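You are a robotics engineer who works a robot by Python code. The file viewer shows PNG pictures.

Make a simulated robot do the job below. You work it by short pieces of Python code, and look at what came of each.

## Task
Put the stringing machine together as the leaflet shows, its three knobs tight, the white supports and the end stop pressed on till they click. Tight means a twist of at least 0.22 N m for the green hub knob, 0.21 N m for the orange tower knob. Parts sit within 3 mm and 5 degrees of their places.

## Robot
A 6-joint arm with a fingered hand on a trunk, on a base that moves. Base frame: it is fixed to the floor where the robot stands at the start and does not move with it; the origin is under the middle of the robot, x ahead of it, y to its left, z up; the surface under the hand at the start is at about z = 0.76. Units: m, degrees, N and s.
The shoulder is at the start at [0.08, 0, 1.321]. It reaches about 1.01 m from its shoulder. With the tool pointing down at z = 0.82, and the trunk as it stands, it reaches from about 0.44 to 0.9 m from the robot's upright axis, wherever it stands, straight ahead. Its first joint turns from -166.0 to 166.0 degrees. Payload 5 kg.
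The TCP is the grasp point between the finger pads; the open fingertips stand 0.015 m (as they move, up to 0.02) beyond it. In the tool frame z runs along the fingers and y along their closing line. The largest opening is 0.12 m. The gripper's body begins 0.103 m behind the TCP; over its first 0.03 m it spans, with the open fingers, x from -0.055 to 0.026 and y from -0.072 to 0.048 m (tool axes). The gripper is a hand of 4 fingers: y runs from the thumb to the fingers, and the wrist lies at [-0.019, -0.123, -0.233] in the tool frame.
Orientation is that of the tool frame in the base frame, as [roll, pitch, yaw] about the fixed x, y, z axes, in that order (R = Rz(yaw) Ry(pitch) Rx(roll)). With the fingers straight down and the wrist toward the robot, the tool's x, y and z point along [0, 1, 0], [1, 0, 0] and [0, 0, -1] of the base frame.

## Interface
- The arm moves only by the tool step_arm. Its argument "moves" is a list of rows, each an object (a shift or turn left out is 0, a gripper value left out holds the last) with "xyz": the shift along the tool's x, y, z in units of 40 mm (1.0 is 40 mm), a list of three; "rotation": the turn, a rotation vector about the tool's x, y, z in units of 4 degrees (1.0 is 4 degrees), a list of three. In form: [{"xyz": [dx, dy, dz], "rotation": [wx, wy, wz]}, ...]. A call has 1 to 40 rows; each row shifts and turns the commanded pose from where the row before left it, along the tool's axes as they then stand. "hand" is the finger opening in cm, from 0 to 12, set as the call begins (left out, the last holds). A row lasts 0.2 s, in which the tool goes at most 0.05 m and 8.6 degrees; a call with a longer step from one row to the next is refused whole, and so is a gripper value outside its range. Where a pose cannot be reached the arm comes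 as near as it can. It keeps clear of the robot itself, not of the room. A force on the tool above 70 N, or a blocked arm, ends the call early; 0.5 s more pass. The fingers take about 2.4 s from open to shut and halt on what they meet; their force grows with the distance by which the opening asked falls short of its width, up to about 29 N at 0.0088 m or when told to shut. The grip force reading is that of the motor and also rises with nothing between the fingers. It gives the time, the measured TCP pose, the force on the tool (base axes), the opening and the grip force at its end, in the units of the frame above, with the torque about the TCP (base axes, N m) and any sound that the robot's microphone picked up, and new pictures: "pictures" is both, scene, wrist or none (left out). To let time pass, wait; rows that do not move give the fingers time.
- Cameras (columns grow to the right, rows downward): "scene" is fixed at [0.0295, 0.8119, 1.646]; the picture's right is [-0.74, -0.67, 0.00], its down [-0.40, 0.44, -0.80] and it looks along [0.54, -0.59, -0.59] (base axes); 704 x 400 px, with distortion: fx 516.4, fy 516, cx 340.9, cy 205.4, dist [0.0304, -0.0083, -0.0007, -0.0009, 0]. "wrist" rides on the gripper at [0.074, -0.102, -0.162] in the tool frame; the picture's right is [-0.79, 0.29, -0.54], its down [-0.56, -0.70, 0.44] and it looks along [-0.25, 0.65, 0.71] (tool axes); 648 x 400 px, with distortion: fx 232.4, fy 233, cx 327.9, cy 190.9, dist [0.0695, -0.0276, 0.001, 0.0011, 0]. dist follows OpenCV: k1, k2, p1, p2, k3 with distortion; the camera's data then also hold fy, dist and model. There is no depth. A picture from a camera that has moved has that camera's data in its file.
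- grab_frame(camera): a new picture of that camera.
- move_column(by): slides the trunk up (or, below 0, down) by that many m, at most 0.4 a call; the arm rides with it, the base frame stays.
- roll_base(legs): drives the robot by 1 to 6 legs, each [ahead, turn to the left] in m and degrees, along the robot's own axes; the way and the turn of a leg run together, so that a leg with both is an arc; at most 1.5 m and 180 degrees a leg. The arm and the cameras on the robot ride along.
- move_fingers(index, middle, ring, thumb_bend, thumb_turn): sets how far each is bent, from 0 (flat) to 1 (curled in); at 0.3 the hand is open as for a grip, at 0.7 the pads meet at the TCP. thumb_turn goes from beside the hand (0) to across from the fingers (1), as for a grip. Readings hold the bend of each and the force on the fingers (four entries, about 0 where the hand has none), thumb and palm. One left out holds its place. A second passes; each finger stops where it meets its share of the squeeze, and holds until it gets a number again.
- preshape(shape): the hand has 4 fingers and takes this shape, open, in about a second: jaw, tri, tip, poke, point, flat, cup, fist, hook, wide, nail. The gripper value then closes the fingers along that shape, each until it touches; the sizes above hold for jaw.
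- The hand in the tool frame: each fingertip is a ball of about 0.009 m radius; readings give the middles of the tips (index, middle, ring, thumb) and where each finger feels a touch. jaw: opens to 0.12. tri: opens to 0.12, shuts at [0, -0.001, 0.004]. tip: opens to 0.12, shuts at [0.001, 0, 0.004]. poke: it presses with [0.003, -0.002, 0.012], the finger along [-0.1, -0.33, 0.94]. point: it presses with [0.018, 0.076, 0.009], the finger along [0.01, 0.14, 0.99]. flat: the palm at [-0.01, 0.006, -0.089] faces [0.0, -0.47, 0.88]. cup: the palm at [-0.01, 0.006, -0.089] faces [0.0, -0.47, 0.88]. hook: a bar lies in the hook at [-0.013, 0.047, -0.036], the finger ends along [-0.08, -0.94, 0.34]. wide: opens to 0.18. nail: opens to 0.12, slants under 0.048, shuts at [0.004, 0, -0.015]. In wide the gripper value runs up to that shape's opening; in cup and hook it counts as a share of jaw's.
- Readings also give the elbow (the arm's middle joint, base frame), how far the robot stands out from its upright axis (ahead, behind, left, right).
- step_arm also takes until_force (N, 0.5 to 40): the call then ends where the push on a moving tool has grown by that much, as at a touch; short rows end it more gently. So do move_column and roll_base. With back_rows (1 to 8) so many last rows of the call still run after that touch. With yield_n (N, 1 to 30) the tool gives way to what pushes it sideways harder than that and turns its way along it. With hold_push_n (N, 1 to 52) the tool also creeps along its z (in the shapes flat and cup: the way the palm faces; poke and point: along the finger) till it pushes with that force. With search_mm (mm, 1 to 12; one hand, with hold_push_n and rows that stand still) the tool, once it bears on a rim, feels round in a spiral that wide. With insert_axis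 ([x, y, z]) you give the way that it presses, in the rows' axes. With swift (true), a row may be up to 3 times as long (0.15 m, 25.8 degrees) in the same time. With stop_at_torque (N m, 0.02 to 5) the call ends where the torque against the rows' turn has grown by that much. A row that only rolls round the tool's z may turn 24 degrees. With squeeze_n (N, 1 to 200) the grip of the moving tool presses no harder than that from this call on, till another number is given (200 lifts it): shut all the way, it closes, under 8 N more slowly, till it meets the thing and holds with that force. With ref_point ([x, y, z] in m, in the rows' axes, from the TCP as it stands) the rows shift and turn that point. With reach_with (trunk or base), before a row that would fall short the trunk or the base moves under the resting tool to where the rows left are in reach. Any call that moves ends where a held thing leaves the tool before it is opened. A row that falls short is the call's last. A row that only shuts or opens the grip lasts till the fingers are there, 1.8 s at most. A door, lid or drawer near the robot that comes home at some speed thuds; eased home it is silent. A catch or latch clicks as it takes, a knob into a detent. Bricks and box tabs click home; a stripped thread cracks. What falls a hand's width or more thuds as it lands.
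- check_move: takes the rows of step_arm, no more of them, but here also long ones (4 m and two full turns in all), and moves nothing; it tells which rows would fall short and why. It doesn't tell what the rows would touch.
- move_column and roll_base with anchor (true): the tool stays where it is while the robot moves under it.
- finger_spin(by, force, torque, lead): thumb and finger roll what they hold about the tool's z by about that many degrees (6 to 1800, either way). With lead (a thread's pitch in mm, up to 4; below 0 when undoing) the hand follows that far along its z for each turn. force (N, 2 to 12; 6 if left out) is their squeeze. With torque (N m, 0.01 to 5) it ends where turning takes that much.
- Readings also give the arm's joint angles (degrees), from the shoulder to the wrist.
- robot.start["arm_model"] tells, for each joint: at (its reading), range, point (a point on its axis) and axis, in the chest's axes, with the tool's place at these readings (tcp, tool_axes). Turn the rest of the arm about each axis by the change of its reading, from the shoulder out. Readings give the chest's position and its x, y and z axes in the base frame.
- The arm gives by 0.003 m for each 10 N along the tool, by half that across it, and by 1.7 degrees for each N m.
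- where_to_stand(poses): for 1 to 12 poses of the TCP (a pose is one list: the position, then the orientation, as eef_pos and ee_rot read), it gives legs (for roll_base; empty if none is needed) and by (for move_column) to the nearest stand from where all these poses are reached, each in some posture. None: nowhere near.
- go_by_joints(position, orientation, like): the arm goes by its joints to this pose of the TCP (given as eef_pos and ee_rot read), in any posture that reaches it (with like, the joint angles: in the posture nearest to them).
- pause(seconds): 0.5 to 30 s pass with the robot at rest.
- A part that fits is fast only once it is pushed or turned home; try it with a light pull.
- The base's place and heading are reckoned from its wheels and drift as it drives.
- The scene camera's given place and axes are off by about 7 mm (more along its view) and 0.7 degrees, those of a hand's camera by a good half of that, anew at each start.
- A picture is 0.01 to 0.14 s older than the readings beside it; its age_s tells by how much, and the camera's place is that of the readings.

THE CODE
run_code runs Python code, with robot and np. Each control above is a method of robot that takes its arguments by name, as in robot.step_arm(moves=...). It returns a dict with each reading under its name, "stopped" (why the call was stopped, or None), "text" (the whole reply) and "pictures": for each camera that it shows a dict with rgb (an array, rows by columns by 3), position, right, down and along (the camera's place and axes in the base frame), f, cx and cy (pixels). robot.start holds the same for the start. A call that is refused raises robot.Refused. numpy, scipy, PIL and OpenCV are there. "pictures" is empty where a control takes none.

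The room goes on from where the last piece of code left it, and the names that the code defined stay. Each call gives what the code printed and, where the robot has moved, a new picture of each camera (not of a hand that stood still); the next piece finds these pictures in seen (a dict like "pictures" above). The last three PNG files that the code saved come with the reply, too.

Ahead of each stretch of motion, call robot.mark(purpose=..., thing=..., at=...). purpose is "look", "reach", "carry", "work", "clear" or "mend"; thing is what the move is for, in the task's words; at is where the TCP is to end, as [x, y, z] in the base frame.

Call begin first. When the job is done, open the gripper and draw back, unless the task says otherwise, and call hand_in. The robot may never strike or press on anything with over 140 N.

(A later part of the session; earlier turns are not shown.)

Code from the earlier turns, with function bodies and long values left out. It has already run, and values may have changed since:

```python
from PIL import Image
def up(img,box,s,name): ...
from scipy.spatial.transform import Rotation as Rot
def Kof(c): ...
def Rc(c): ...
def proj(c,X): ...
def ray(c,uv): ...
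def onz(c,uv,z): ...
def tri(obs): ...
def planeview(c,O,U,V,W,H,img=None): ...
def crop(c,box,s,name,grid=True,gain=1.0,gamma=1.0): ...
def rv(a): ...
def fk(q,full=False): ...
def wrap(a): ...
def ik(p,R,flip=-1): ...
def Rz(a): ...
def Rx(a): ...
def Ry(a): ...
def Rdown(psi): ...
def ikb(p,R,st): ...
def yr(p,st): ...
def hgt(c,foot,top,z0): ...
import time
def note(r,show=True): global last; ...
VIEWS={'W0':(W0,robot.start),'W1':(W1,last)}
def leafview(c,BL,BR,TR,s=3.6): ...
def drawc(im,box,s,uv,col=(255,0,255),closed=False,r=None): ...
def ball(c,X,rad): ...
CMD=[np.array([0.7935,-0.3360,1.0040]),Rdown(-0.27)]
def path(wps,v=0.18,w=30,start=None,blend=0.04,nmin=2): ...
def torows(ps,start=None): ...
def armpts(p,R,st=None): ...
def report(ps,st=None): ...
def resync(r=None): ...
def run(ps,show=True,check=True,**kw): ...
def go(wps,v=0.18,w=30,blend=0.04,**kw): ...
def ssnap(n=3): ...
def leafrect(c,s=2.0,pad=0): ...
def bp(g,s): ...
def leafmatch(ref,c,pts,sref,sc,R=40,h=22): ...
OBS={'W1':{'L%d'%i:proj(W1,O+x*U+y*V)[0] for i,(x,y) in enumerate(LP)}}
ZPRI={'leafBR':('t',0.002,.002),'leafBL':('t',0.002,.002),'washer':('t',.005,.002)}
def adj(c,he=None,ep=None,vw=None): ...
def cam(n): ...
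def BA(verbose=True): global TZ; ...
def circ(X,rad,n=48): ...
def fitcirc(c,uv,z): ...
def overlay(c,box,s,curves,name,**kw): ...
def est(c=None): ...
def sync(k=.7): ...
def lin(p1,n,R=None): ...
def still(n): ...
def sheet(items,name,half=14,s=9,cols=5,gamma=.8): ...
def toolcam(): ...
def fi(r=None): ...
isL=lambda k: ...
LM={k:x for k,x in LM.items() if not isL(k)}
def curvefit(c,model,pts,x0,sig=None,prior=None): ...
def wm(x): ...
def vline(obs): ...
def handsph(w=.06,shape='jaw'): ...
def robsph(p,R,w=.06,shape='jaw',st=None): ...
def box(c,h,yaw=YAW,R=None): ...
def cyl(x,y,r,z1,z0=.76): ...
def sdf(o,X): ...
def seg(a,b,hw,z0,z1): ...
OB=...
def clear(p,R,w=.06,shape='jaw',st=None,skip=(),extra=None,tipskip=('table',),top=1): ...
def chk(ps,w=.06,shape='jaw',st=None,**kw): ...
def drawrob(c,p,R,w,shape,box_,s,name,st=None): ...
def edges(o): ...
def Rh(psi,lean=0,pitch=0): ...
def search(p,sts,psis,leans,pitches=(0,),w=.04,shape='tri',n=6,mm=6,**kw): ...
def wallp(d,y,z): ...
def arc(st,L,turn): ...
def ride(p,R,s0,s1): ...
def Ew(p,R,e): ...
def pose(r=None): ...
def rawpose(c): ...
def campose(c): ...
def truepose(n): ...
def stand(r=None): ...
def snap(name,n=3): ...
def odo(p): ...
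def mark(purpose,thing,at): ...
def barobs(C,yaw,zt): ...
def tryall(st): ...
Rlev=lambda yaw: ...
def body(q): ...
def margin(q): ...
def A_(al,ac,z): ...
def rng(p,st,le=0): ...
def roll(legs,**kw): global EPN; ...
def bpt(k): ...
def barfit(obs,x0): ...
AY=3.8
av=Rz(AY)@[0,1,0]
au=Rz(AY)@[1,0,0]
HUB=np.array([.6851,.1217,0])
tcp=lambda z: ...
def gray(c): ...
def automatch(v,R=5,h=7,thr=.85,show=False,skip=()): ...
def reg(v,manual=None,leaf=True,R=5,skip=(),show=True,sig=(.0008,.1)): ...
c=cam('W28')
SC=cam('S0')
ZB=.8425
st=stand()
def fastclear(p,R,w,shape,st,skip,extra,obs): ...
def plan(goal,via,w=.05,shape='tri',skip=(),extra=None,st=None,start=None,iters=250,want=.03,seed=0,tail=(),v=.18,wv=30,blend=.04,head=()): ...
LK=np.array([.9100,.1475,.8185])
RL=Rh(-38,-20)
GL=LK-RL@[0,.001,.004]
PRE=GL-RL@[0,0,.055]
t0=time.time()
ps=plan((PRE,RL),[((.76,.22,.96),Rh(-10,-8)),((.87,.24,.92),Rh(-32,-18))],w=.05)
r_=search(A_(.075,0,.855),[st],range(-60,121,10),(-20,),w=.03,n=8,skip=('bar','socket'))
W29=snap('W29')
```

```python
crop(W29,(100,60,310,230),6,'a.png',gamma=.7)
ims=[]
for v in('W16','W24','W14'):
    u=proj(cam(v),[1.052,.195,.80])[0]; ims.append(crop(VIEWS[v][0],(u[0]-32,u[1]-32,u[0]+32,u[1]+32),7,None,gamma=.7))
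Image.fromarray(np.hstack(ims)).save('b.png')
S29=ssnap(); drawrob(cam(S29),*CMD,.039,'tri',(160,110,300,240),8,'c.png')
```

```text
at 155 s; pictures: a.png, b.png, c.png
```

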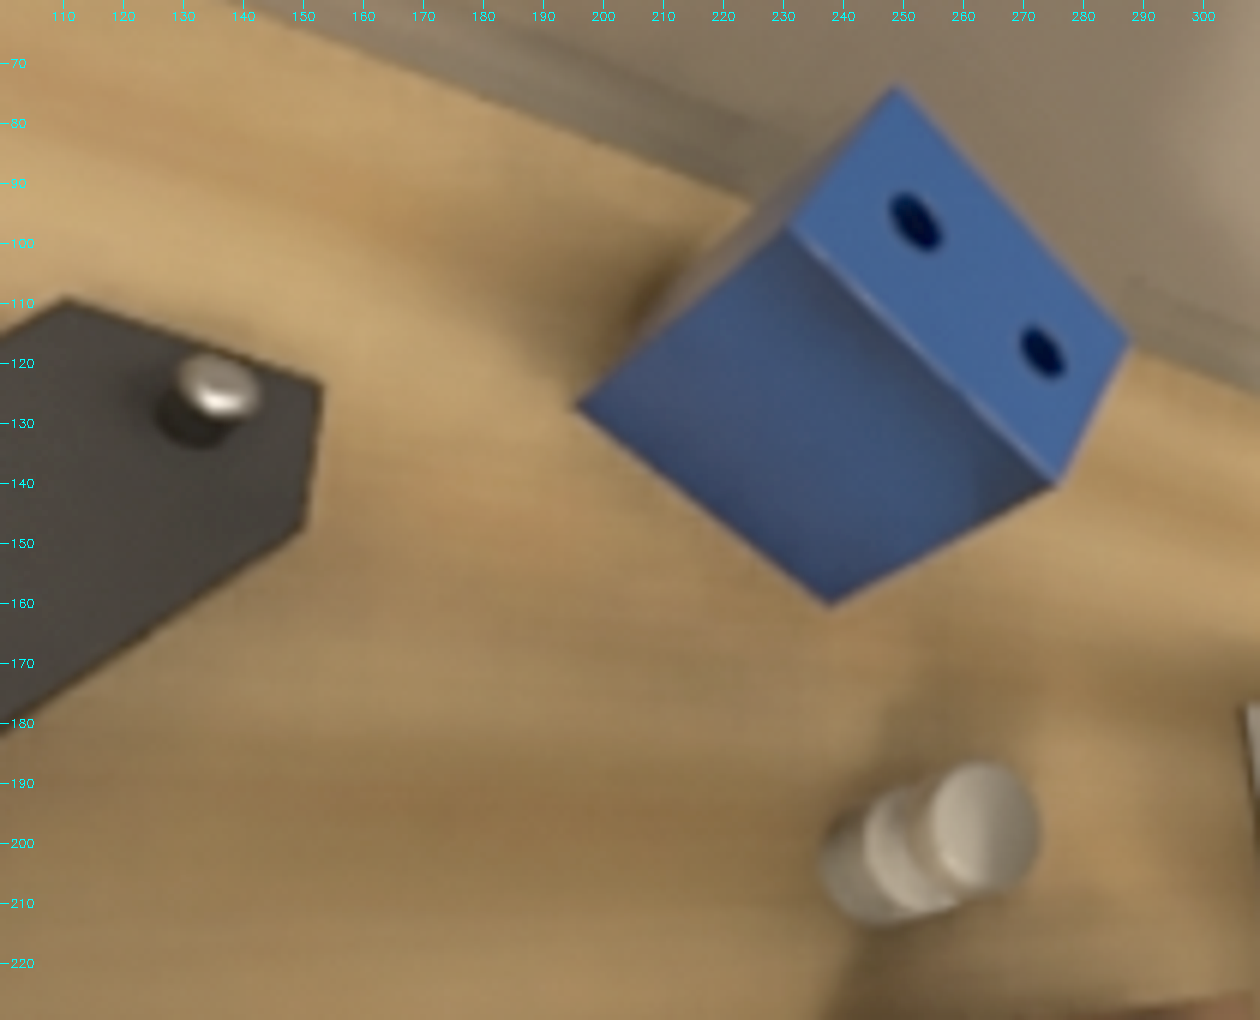

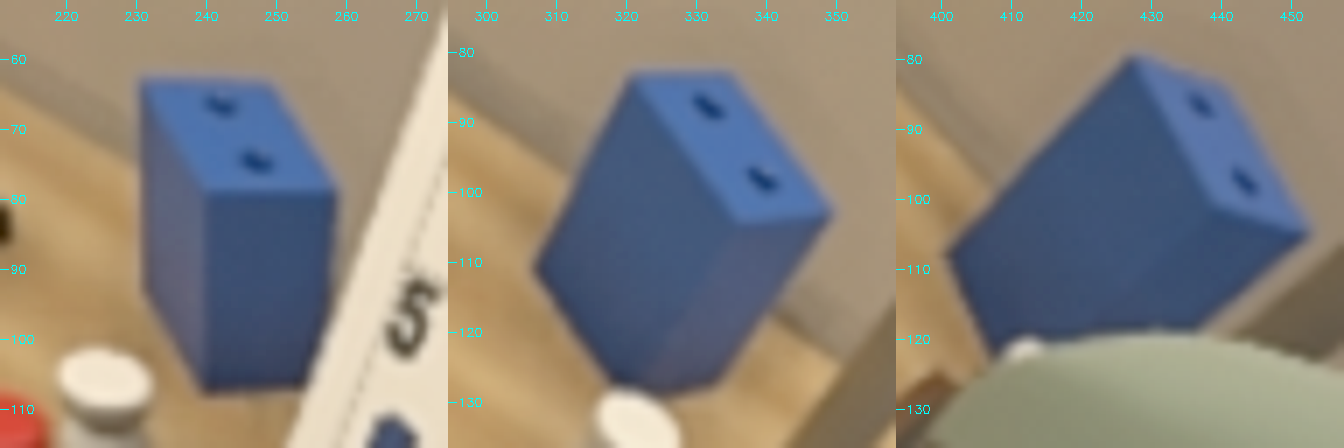

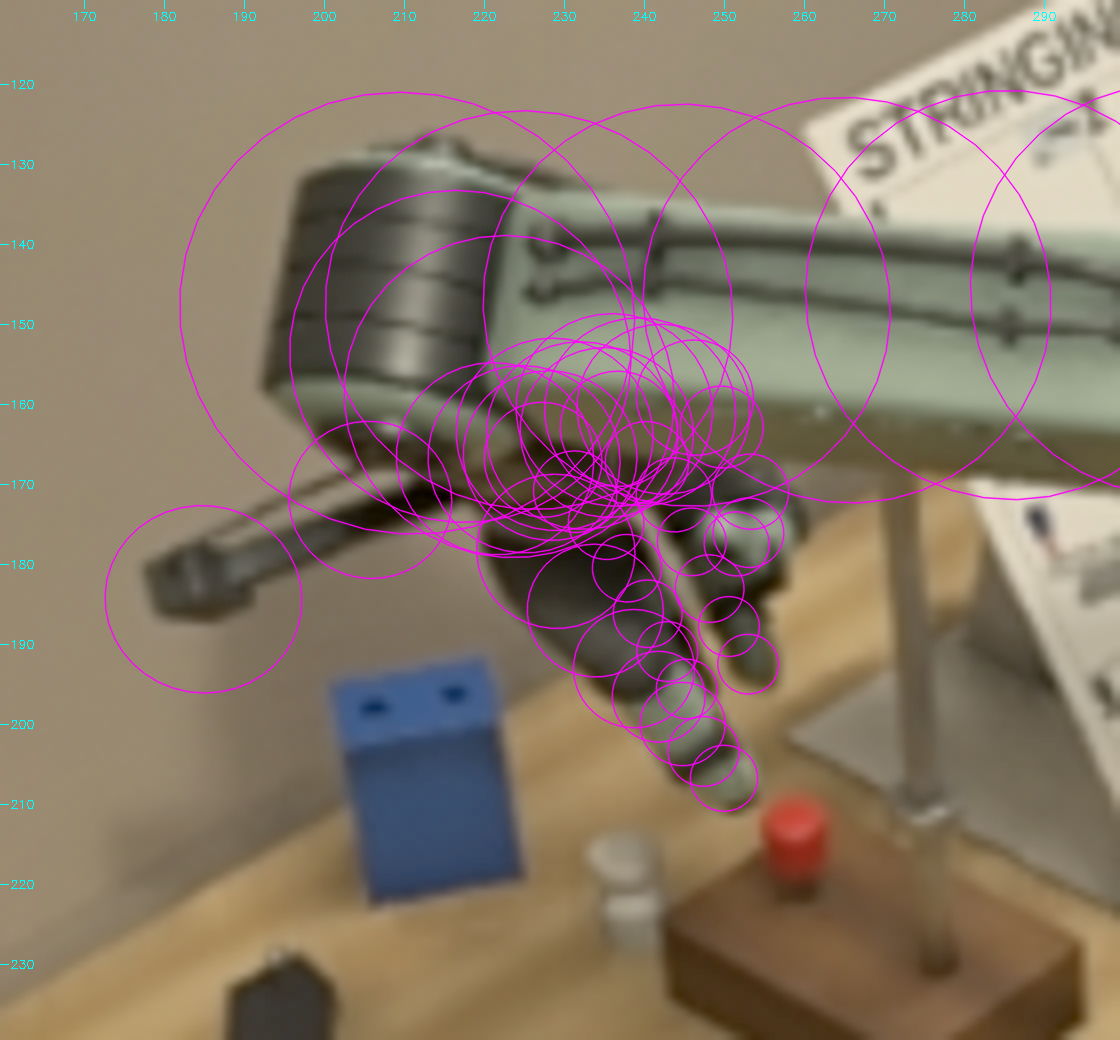

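```python
OBS['W29']={'lock':(307.5,252.2),'wBL':(263.8,197.6),'aLp2':(135.8,123.8),'aLh2':(18.3,263.5),'blueLt1':(230.8,97),'bLh1':(252,96.4),'bLh2':(273.3,118),'blueLt2':(276,140.3),'blueLt3':(288.3,116.2),'blueLt4':(248.6,73.2),'blueLb1':(194.6,126.9),'blueLb2':(237.6,160.9),'blkBL':(252.5,232.3)}
OBS['W16'].update({'lock':(210,111.8),'wBL':(225.5,105.3),'blueLt1':(230.2,62.6),'bLh1':(242,66.6),'bLh2':(247.1,74.7),'blueLt2':(239.7,78.6),'blueLt3':(258.8,78.3),'blueLt4':(249.2,63),'blueLb2':(239.3,108.2)})
OBS['W24'].update({'wBL':(321.8,133.6),'bLh1':(331.8,87.9),'bLh2':(339.4,98.3),'blueLt2':(335.6,104.4),'blueLt3':(349.6,102.7),'blueLt4':(335,82.6),'blueLb1':(306.6,111)})
OBS['S0'].update({'lock':(258.8,212.3),'wBL':(237.8,216.3),'bLh1':(206.4,197.9),'bLh2':(216.3,196.2),'blueLb1':(205.7,222.7),'blueLb2':(224.9,219.3)})
for k in('blueLt2',): LM.pop(k,None)
ZPRI.update({'blueLb1':('a',.7603,.001),'blueLb2':('a',.7603,.001)})
t0=time.time(); BA(); print(time.time()-t0)
```

```text
he mm [-3.3 -1.5  4.4] deg [-0.56 -0.18  0.25] sd [0.4 0.5 0.8] [0.07 0.07 0.07]
sc mm [-2.8 -4.2 -9.9] deg [-0.01  0.43 -0.13] TZ 0.7623 0.0023 {0: array([-6.89, -2.03, -0.27]), 2: array([ 4.72, -0.17, -0.05]), 3: array([0.91, 2.2 , 0.05]), 4: array([0.13, 1.78, 0.05])}
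W1 70 rms 0.12 [] [-0.9 -0.4  1.1]
W2 24 rms 0.15 [] [-0.1  0.6 -0.1]
W0 68 rms 0.14 [] [-0.  -0.   0.2]
S0 100 rms 0.25 [] 
W3 12 rms 0.15 [] [-0.6 -0.1 -0.4]
W4 12 rms 0.07 [] [0.5 0.2 0.7]
W9 9 rms 0.11 [] [ 0.8  0.  -0.7]
W11 19 rms 0.29 [] [-0.7 -0.3 -0. ]
W12 10 rms 0.2 [] [ 0.4  0.1 -0.5]
W16 30 rms 0.2 [] [ 0.5 -0.1 -0.1]
W17 40 rms 0.15 [] [ 0.  -0.   0.1]
W23 30 rms 0.1 [] [ 0.   0.  -0.2]
W24 16 rms 0.32 [] [-0.3  0.4 -0.2]
W27 8 rms 0.37 [] [ 0.3 -0.5 -0.2]
W28 11 rms 0.36 [] [0.2 0.  0.4]
W29 13 rms 0.3 [] [-0.3  0.   0.1]
  aLh1 [0.9316 0.3508 0.772 ] [1.4 1.  1. ]
  aLh2 [0.9294 0.3239 0.7718] [1.  0.8 0.8]
  aLp1 [0.8264 0.2943 0.7836] [1.4 1.  1.2]
  aLp2 [1.026  0.2775 0.7835] [1.1 0.9 0.9]
  armh1 [ 0.716  -0.4484  0.7721] [0.9 1.7 2.7]
  armpin [ 0.737  -0.3434  0.7837] [0.7 0.6 1.4]
  bLh1 [1.0611 0.2039 0.8294] [1.2 0.9 0.9]
  bLh2 [1.0476 0.1805 0.8294] [1.1 0.9 0.9]
  barp1 [1.0662 0.1011 0.8589] [2.7 1.1 1.4]
  barp2 [1.0673 0.0745 0.8768] [2.8 1.2 1.4]
  baseBL [0.7606 0.2753 0.7978] [1.1 0.8 1. ]
  baseBR [ 0.794  -0.2708  0.7961] [0.7 0.6 1.1]
  baseFL [0.5934 0.2644 0.7966] [1.  0.9 1.2]
  basecorner [ 0.6298 -0.282   0.7942] [1.7 1.5 2.6]
  blkBL [0.9372 0.1873 0.7943] [1.  0.8 0.8]
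  blkFL [0.8178 0.1794 0.7949] [1.4 0.9 1.2]
  blkFR [0.8239 0.1018 0.7948] [1.2 0.8 1.1]
  blueLb1 [1.0513 0.2252 0.7602] [1.2 1.  0.8]
  blueLb2 [1.0237 0.1795 0.7603] [1.1 1.  0.8]
  blueLt1 [1.0509 0.225  0.8294] [1.1 0.9 0.8]
  blueLt2 [1.0237 0.1794 0.8292] [1.1 0.9 0.9]
  blueLt3 [1.0573 0.1597 0.8299] [1.2 1.  0.9]
  blueLt4 [1.0851 0.2056 0.8292] [1.2 1.  0.9]
  green [ 0.6093 -0.4675  0.7799] [1.1 1.1 2.4]
  hubfoot [0.6866 0.1219 0.8139] [1.  0.6 1.1]
  hubtip [0.6864 0.1216 0.8581] [0.9 0.6 0.9]
  leafBL [0.83   0.0519 0.7646] [1.2 0.9 1.4]
  leafBR [ 0.856  -0.3668  0.765 ] [0.7 0.5 1. ]
  leafTL [0.977  0.0616 1.0251] [2.  0.8 0.7]
  leafTR [ 1.0029 -0.3566  1.0258] [2.6 1.2 1.3]
  lock [0.9113 0.1466 0.8262] [0.9 0.9 0.8]
  or1 [ 0.8162 -0.3044  0.7792] [0.6 0.5 0.9]
  or2 [0.5318 0.1163 0.7779] [0.9 0.7 1.7]
  pinA [ 0.7064 -0.2143  0.82  ] [0.7 0.6 1.2]
  pinB [ 0.708  -0.2405  0.8203] [0.7 0.6 1.2]
  redhole [ 0.5944 -0.3576  0.85  ] [0.9 0.8 1.4]
  rodfoot [0.849  0.1426 0.7971] [1.3 0.7 1.1]
  rodtop [0.8475 0.1416 1.0339] [1.8 0.7 0.7]
  socket [0.6814 0.1962 0.8198] [1.  0.7 1.1]
  wB [ 0.8136 -0.4284  0.7952] [0.7 0.7 1.3]
  wBL [0.9733 0.1716 0.7944] [1.  0.9 0.9]
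  w_r [ 0.6142 -0.6061  0.7889] [4.  8.6 7. ]
  washer [ 0.9024 -0.425   0.7679] [0.7 0.6 0.7]
49.78511333465576
at 155 s; pictures: none, as the robot has not moved
```

```python
TC=toolcam(); SC=cam('S0'); HUB=np.array([.6865,.1218,0]); ZB=.8415; OB.update(barobs(HUB,AY,ZB)); LREF=cam('W1')
CMD[0],CMD[1]=truepose('W29')
LK=np.array([*LM['lock'][:2],.8172]); GL=LK-RL@[0,.001,.004]
go([(GL,RL)],v=.06); print(sync(.5))
Wa=snap('tmp')
run(lin(GL,1,RL)+[(GL,RL)]*7,hand=0,squeeze_n=10); fi()
Wb=snap('tmp')
Image.fromarray(np.hstack([crop(x,(290,190,380,290),7,None,gamma=.7) for x in(Wa,Wb)])).save('a.png')
```

```text
t 156.9 pos [0.9118, 0.1452, 0.8207] rot [-180.0, 19.9, 52.0] F [0.1, 0.9, -0.2] T [-0.01, -0.01, 0.0] w 0.0388 ff 0.1 q [-61.3, 41.4, 0.0, 39.2, -41.5, -85.0, 67.5] stop None
{"joints allow a turn about the tool's z of": [10.0, -110.0]}
   meas-cmd mm [ 0.4 -1.2 -0.3] deg [ 0.08 -0.06  0.05]
[ 0.9 -0.4 -0.1]
t 159.4 pos [0.9115, 0.146, 0.821] rot [179.9, 19.9, 52.0] F [1.5, -0.6, 0.6] T [0.0, -0.03, 0.0] w 0.0114 ff 6.8 q [-61.4, 41.4, 0.0, 39.2, -41.5, -85.0, 67.6] stop None
{'mean force': [1.27, 0.06, 0.27], 'touch': [[0.0079, 0.0077, 0.0073], [-0.0064, 0.0086, 0.0044], None, [-0.0006, -0.0104, 0.0035]], "joints allow a turn about the tool's z of": [10.0, -110.0]}
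   meas-cmd mm [ 0.1 -0.4  0. ] deg [ 0.02 -0.14  0.08]
   tips [0.0121, 0.0126, 0.0052] [-0.011, 0.0141, 0.0055] [0.0003, -0.018, 0.0039] forces [5.2, 2.7, 0.0, 0.0, 6.9, 0.0] bend [0.66, 0.67, 1.0, 0.64, 1.0]
at 159 s; pictures: scene, wrist, a.png
```

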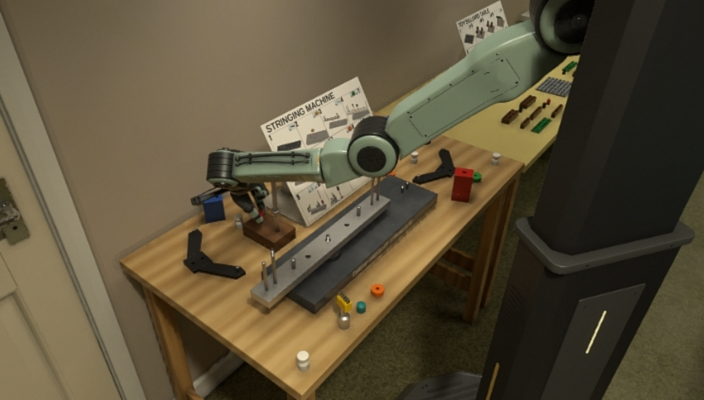

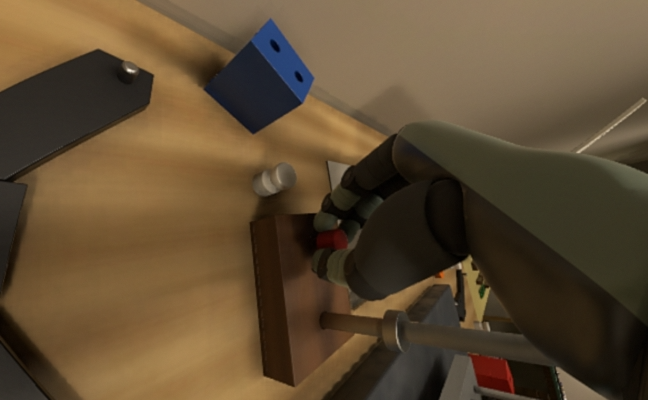

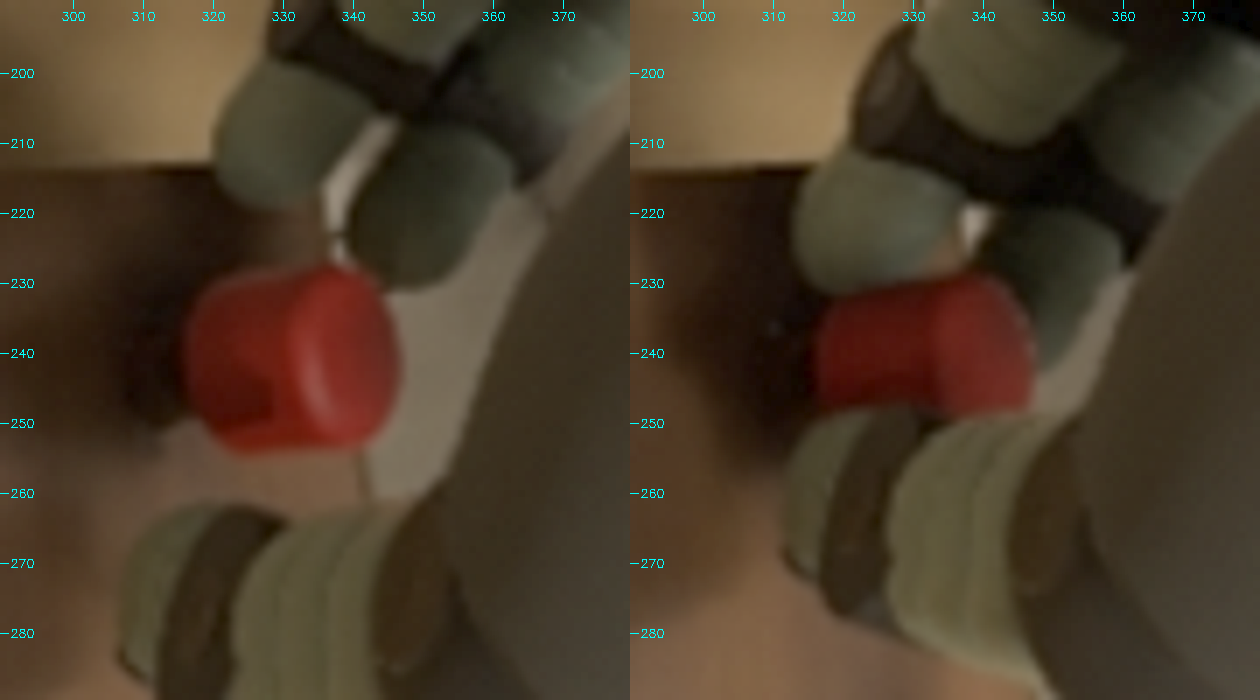

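```python
mark('carry','lock pin',A_(.075,0,.855))
p=CMD[0].copy(); ps=path([(p+[0,0,.065],RL)],v=.05); chk(ps,.012,'tri',skip=('lockpin',))
run(ps); fi()
W30=snap('W30'); reg('W30'); CMD[0],CMD[1]=truepose('W30')
S30=ssnap()
crop(W30,(260,200,370,290),9,'a.png',gamma=.6); crop(S30,(230,170,290,230),14,'b.png',gamma=.7);
```

```text
rows 10 min joint margin 20 at 9 [(0.007, 'block', 'tip', 0), (0.025, 'rod', 'palm', 0), (0.032, 'collar', 'tip', 4), (0.032, 'wBL', 'tip', 0)]
t 161.9 pos [0.9094, 0.1463, 0.8865] rot [-180.0, 19.9, 52.0] F [-0.1, 0.3, -0.6] T [-0.01, 0.01, 0.0] w 0.0108 ff 8.8 q [-61.4, 38.5, 0.0, 55.7, -41.5, -95.3, 58.6] stop None
{'touch': [[0.0064, 0.007, 0.0064], [-0.0069, 0.0075, 0.0036], None, [0.0011, -0.0111, 0.0035]], "joints allow a turn about the tool's z of": [20.0, -130.0]}
   meas-cmd mm [-2.  -0.1  0.5] deg [ 0.08 -0.06  0.05]
   tips [0.0117, 0.0128, 0.0061] [-0.011, 0.0141, 0.0055] [0.0016, -0.0196, 0.0032] forces [6.1, 4.6, 0.0, 0.1, 8.3, 0.1] bend [0.66, 0.67, 1.0, 0.64, 1.0]
reg W30 ['aLp2', 'blkBL', 'bLh1', 'bLh2', 'blueLb1', 'blueLb2', 'blueLt2', 'blueLt3', 'blueLt4'] 0 rms 0.68 corr mm [0.4 0.5 0.3] [-0.04 -0.    0.13]
at 162 s; pictures: scene, wrist, a.png, b.png
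```

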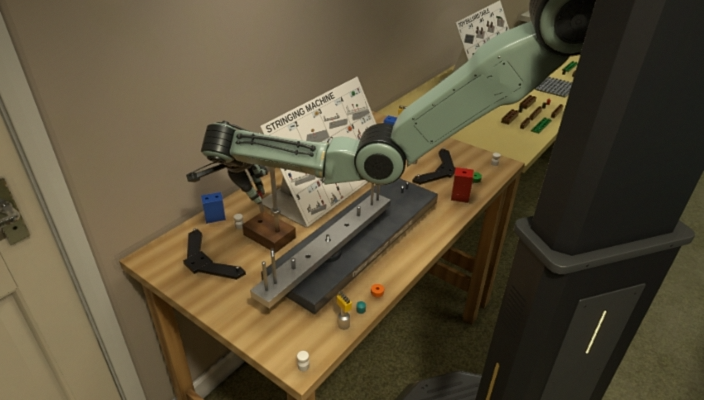

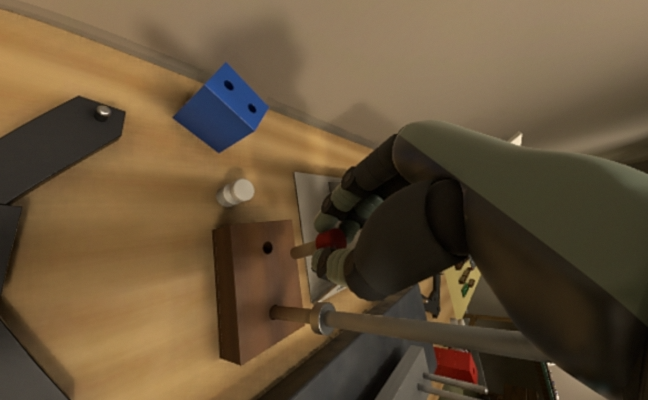

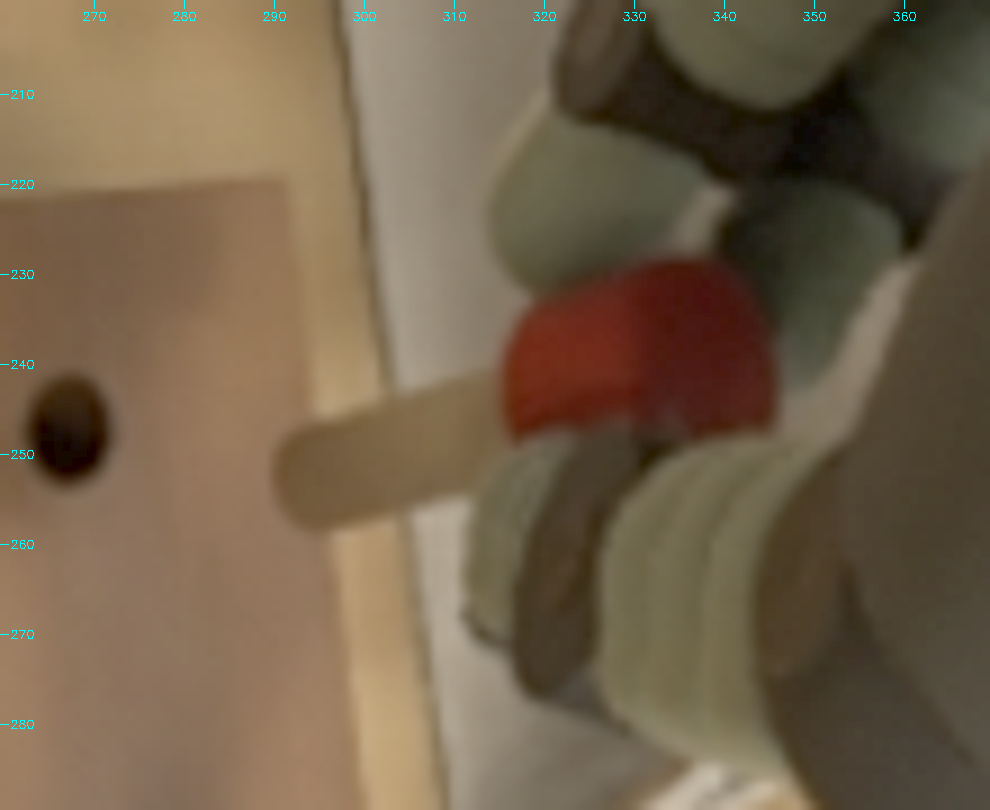

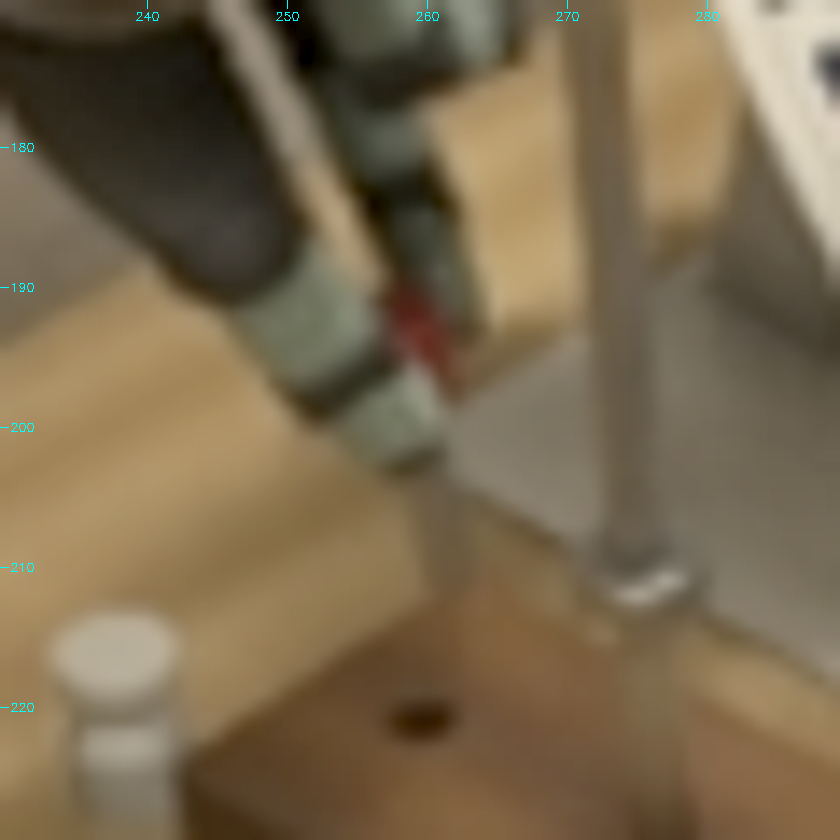

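```python
p,R=truepose('W30')
tip,e=tri([(cam('W30'),(294.8,252.1)),(cam(S30),(261.4,211.2))]); print(tip,e,R.T@(tip-p))
top=onz(TC,(338.2,239.3),-.0035); print('top',top)
def cylsil(c,A,B,rad):
    d=(B-A)/np.linalg.norm(B-A); n=np.cross(d,(A+B)/2-c['position']); n/=np.linalg.norm(n); m=np.cross(n,d); t=np.linspace(0,2*np.pi,37)[:,None]; ring=rad*(n*np.cos(t)+m*np.sin(t))
    return [np.array([A+n*rad,B+n*rad]),np.array([A-n*rad,B-n*rad]),A+ring,B+ring]
LT=R.T@(tip-p); LH=np.array([.0003,-.0005,.0045]); dL=(LT-LH)/np.linalg.norm(LT-LH); print('len',np.linalg.norm(LT-LH),'dir tool',dL,'world',R@dL)
t=dict(TC);t['rgb']=W30['rgb']
overlay(t,(270,210,360,280),11,cylsil(TC,LH+.009*dL,LT,.006)+cylsil(TC,LH-.009*dL,LH+.009*dL,.0105),'a.png',gamma=.6);
```

```text
[0.9027 0.1435 0.8326] [array([-1.1,  0.2]), array([ 0.2, -0.4])] [ 0.0107 -0.0024  0.0538]
top [-0.0027  0.0011 -0.0035]
len 0.050408142231075585 dir tool [ 0.2073 -0.0385  0.9775] world [-0.1157 -0.0872 -0.9895]
at 162 s; pictures: a.png
```

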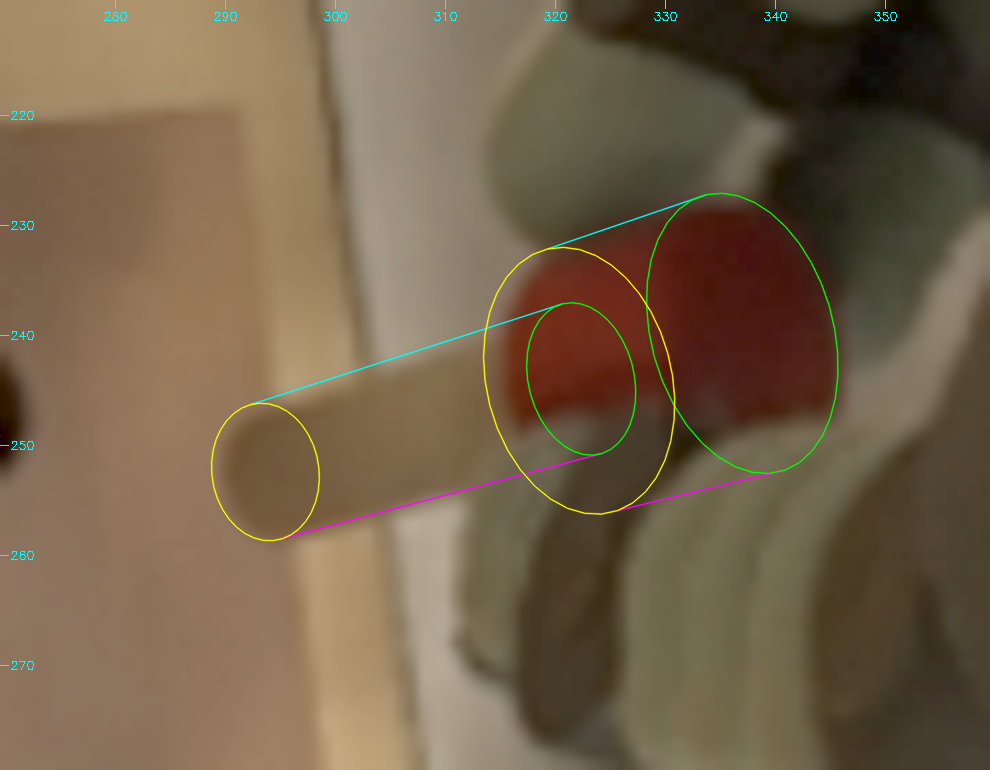

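```python
def upright(d,psi):
    "orientation near Rdown(psi) in which the tool-frame direction d points straight down"
    d=np.array(d)/np.linalg.norm(d); a=np.cross(d,[0,0,1.]); s=np.linalg.norm(a); return Rdown(psi)@rv(a/(s+1e-12)*np.arctan2(s,d[2]))
OB.pop('lockpin')
LHOLE=np.array([.6802,.1960,ZB]); Rk=upright(dL,0); T=LHOLE+[0,0,.010]-Rk@LT
heldp=np.array([(*(LH+dL*s),.006) for s in(.02,.035,.046)])
ps=plan((T,Rk),[((.84,.235,.91),Rh(-30,-18)),((.75,.22,.925),Rh(-10,-14))],w=.012,extra=heldp,skip=('bar',),v=.14,want=.025,tail=[(T+[0,0,.012],Rk)],blend=.02)
chk(ps,.012,'tri',extra=heldp,tipskip=())
run(ps,hand=0,squeeze_n=18); fi()
W31=snap('W31'); reg('W31'); CMD[0],CMD[1]=truepose('W31'); S31=ssnap()
t=dict(TC);t['rgb']=W31['rgb']
overlay(t,(260,210,360,290),11,cylsil(TC,LH+.009*dL,LT,.006)+[(circ(LHOLE,.0065)-CMD[0])@CMD[1]],'a.png',gamma=.6); crop(S31,(280,215,335,270),15,'b.png',gamma=.7);
```

```text
via [[0.879, 0.218, 0.9], [0.755, 0.216, 0.912]]
rows 13 min joint margin 11 at 6 [(0.025, 'rod', 'curl', 5), (0.03, 'socket', 'held', 12), (0.033, 'collar', 'tip', 0), (0.034, 'block', 'held', 0)]
rows 13 min joint margin 11 at 6 [(0.008, 'bar', 'held', 12), (0.025, 'rod', 'curl', 5), (0.03, 'socket', 'held', 12), (0.033, 'collar', 'tip', 0)]
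t 164.9 pos [0.6814, 0.1962, 0.9053] rot [177.7, 11.9, 89.8] F [-0.9, 0.9, -0.3] T [0.0, 0.01, 0.03] w 0.0092 ff 17.6 q [-80.0, 0.5, 0.0, 116.6, -36.1, -95.1, 35.0] stop None
{'touch': [[0.0077, 0.0065, 0.0058], [-0.0061, 0.008, 0.0034], None, [0.0, -0.0115, 0.0041]], "joints allow a turn about the tool's z of": [40.0, -110.0]}
   meas-cmd mm [ 0.8  1.3 -1.1] deg [ 0.06 -0.05  0.09]
   tips [0.0135, 0.0109, 0.0046] [-0.0106, 0.013, 0.0049] [0.0007, -0.018, 0.0029] forces [9.8, 9.4, 0.0, 0.0, 17.0, 0.0] bend [0.67, 0.67, 1.0, 0.65, 1.0]
reg W31 ['aLh1', 'aLh2', 'baseBL', 'bLh1', 'bLh2', 'blueLt4'] 0 rms 0.53 corr mm [ 0.2 -0.5  0.2] [-0.02 -0.01  0.04]
at 165 s; pictures: scene, wrist, a.png, b.png
```

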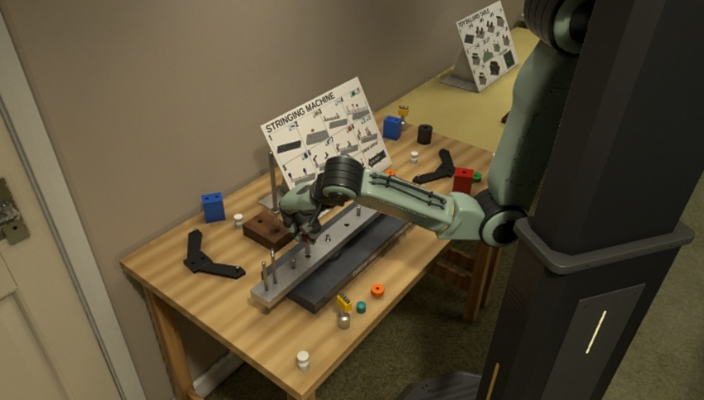

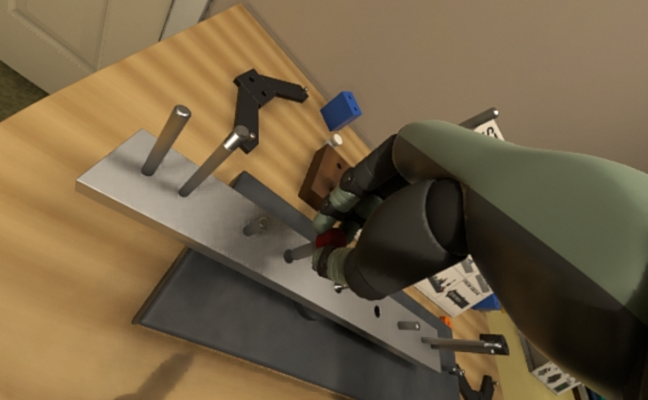

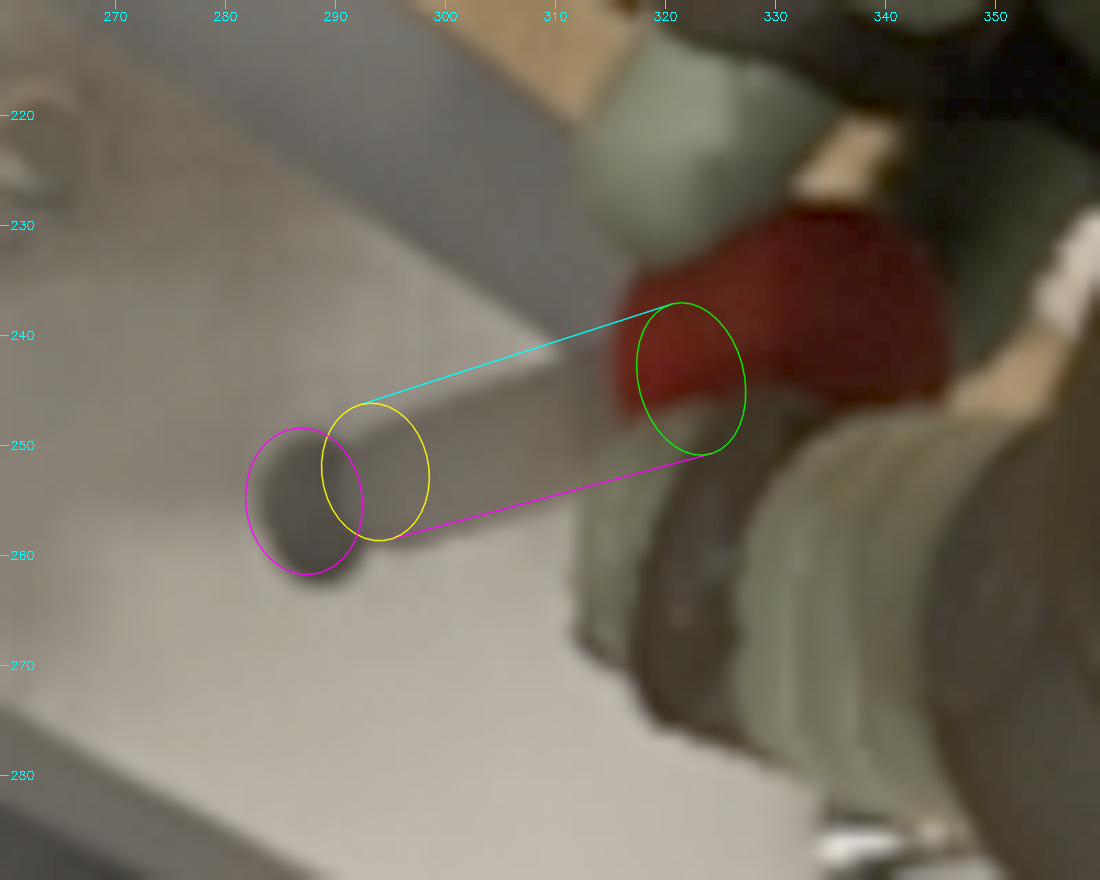

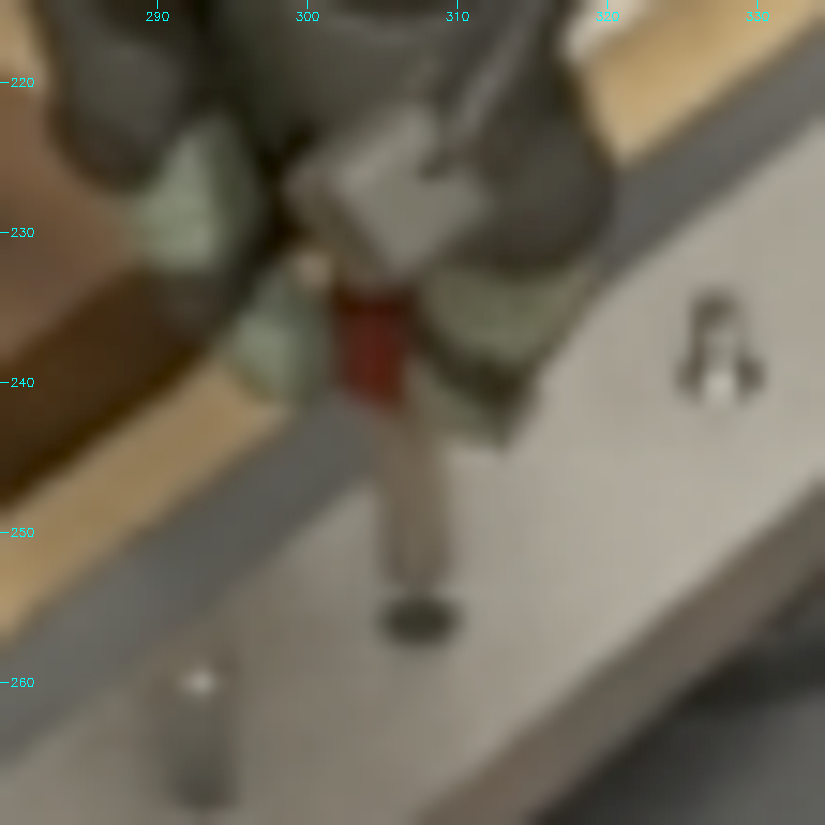

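```python
cw,cs=cam('W31'),cam(S31)
hole,e1=tri([(cw,(288,256.1)),(cs,(307.5,255.9))]); tip,e2=tri([(cw,(295.2,253.6)),(cs,(307.2,252.4))]); print(hole,e1,tip,e2,(tip-hole)*1e3)
p,R=CMD; h2=onz(cw,(288,256.1),ZB); print('hole on plane',h2)
d=ray(TC,(295.2,253.6)); ts=np.linspace(.2,.3,400)[:,None]; X=TC['position']+ts*d
for L in(.048,.049,.050,.051):
    x=X[np.argmin(np.abs(np.linalg.norm(X-LH,axis=1)-L)+(X[:,2]<.03))]; print(L,x,(p+R@x-h2)*1e3)
```

```text
[0.6784 0.1967 0.8445] [array([-0.2, -0.5]), array([ 0.2, -0. ])] [0.6803 0.1954 0.8534] [array([-0.2, -0.5]), array([ 0.2, -0.1])] [ 1.8881 -1.3833  8.8733]
hole on plane [0.6797 0.1947 0.8415]
0.048 [ 0.0095 -0.0038  0.0515] [ 0.0977  0.4271 12.2587]
0.049 [ 0.0092 -0.0033  0.0526] [ 0.6399 -0.1401 11.2816]
0.05 [ 0.0088 -0.0028  0.0537] [ 1.182  -0.7074 10.3046]
0.051 [ 0.0085 -0.0023  0.0548] [ 1.7242 -1.2746  9.3275]
at 165 s; pictures: none, as the robot has not moved
```

```python
LT=np.array([.009,-.003,.0531]); dL=(LT-LH)/np.linalg.norm(LT-LH)
tipw=p+R@LT; Rk=upright(dL,0); tgt=np.array([h2[0],h2[1],ZB+.004]); 
ps=lin(tgt-Rk@LT,2,Rk)+[(tgt-Rk@LT-[0,0,.003*k],Rk) for k in range(1,17)]
r=run(ps,until_force=5); fi(); p,R=est(); print('tip',p+R@LT)
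```

```text
t 167.9 pos [0.6802, 0.193, 0.8738] rot [177.2, 10.5, 89.5] F [0.8, 0.9, -1.4] T [0.08, -0.09, -0.02] w 0.0081 ff 17.9 q [-79.6, -2.1, 0.0, 113.8, -35.1, -89.4, 38.9] stop stopped in row 12: the force on the tool changed by as much as was asked; the commanded pose now lies on the row's line, as far along as the tool got
{'touch': [[0.0084, 0.0068, 0.0066], [-0.0081, 0.0079, 0.0041], None, [0.0009, -0.0111, 0.0039]], "joints allow a turn about the tool's z of": [50.0, -120.0], 'stopped in row 12': "the force on the tool changed by as much as was asked; the commanded pose now lies on the row's line, as far along as the tool got"}
   tips [0.0118, 0.0111, 0.0057] [-0.0118, 0.0132, 0.0049] [0.002, -0.0184, 0.0033] forces [12.2, 8.3, 0.0, 0.0, 15.9, 0.0] bend [0.67, 0.68, 1.0, 0.65, 1.0]
tip [0.6801 0.1946 0.82  ]
at 168 s; pictures: scene, wrist
```

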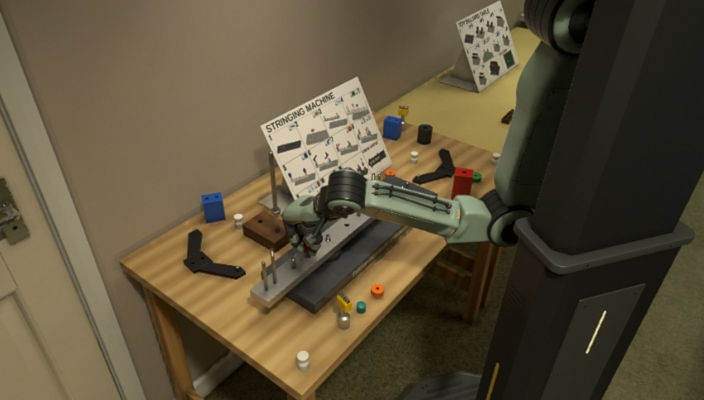

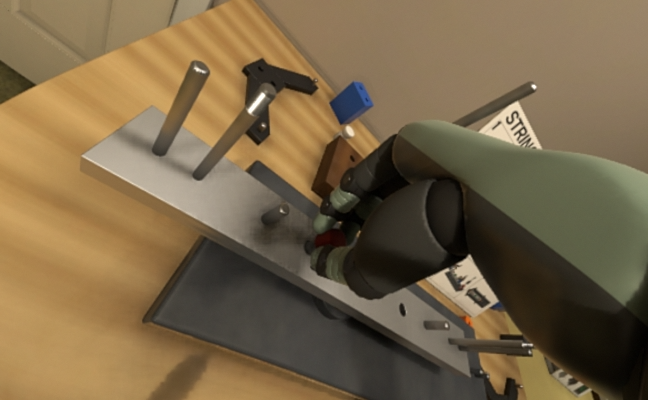

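```python
CMD[0],CMD[1]=p,R
T=p+[.0012,.0012,.0005]
r=run(lin(T,1)+[(T-[0,0,.0025*k],R) for k in range(1,10)],until_force=6); fi(); p,R=est(); print('tip',p+R@LT)
```

```text
t 170.3 pos [0.6822, 0.1945, 0.8606] rot [177.1, 10.0, 89.7] F [-0.5, 1.6, 2.9] T [0.08, -0.02, 0.02] w 0.0096 ff 17.7 q [-79.4, -2.4, 0.0, 111.6, -35.0, -87.1, 40.3] stop stopped in row 10: the force on the tool changed by as much as was asked; the commanded pose now lies on the row's line, as far along as the tool got
{'touch': [[0.0089, 0.0081, 0.0076], [-0.0066, 0.0083, 0.004], None, [0.0002, -0.011, 0.0046]], "joints allow a turn about the tool's z of": [50.0, -120.0], 'stopped in row 10': "the force on the tool changed by as much as was asked; the commanded pose now lies on the row's line, as far along as the tool got"}
   tips [0.0111, 0.0114, 0.0054] [-0.0104, 0.0128, 0.0057] [0.001, -0.0177, 0.0035] forces [16.9, 12.5, 0.0, 0.0, 17.4, 0.0] bend [0.68, 0.67, 1.0, 0.64, 1.0]
tip [0.6807 0.1963 0.8065]
at 170 s; pictures: scene, wrist
```

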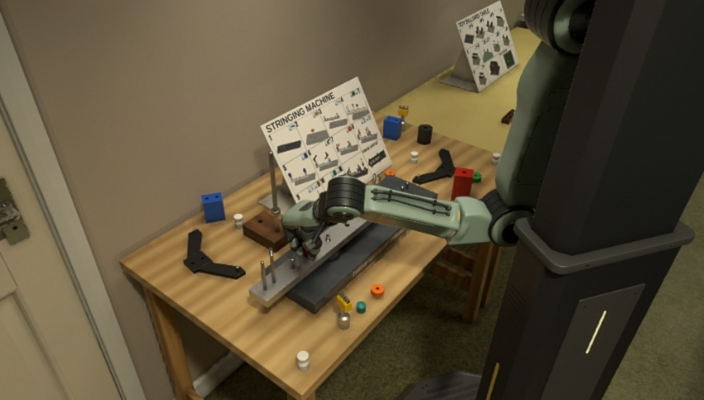

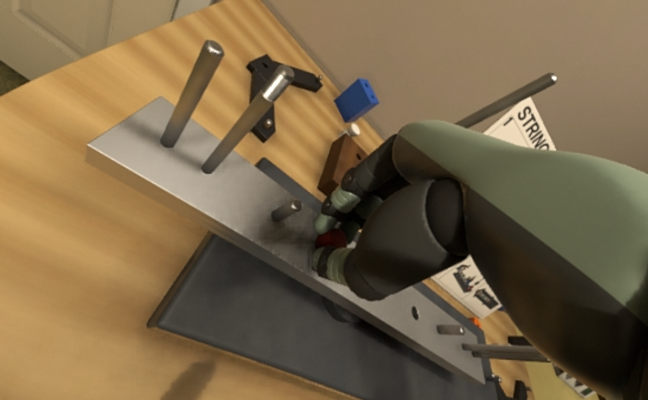

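```python
CMD[0],CMD[1]=p,R
mark('clear','lock pin',p+[0,0,.06])
run([(p+[0,0,dz],R) for dz in(.001,.0015,.003,.01,.022,.038,.052,.06)],hand=3.6); fi()
W32=snap('W32'); reg('W32'); CMD[0],CMD[1]=truepose('W32'); S32=ssnap()
cyl_=cylsil(cam('W32'),np.array([.6810,.196,ZB]),np.array([.6810,.196,ZB+.018]),.0105)
overlay(cam('W32'),(240,210,350,300),9,cyl_,'a.png',gamma=.6); overlay(cam(S32),(280,215,335,270),15,cylsil(cam(S32),np.array([.6810,.196,ZB]),np.array([.6810,.196,ZB+.018]),.0105),'b.png',gamma=.7);
```

```text
t 172.4 pos [0.6798, 0.1953, 0.9228] rot [177.2, 10.2, 89.6] F [0.8, 0.0, 0.1] T [0.01, 0.03, -0.01] w 0.0384 ff 0.0 q [-79.6, 0.2, 0.0, 119.6, -35.3, -95.9, 34.3] stop None
{"joints allow a turn about the tool's z of": [40.0, -100.0]}
   meas-cmd mm [-1.2  0.3  2.4] deg [-0.17  0.14 -0.06]
   tips [0.011, 0.0265, 0.005] [-0.0111, 0.027, 0.0032] [-0.0008, -0.0294, 0.003] forces [0.0, 0.0, 0.2, 0.0, 0.0, 0.0] bend [0.58, 0.58, 0.95, 0.57, 1.0]
reg W32 ['aLh1', 'aLh2', 'baseBL', 'bLh1', 'bLh2', 'blueLt4'] 0 rms 0.52 corr mm [ 0.3 -0.8  0.3] [-0.06 -0.04  0.04]
at 172 s; pictures: scene, wrist, a.png, b.png
```

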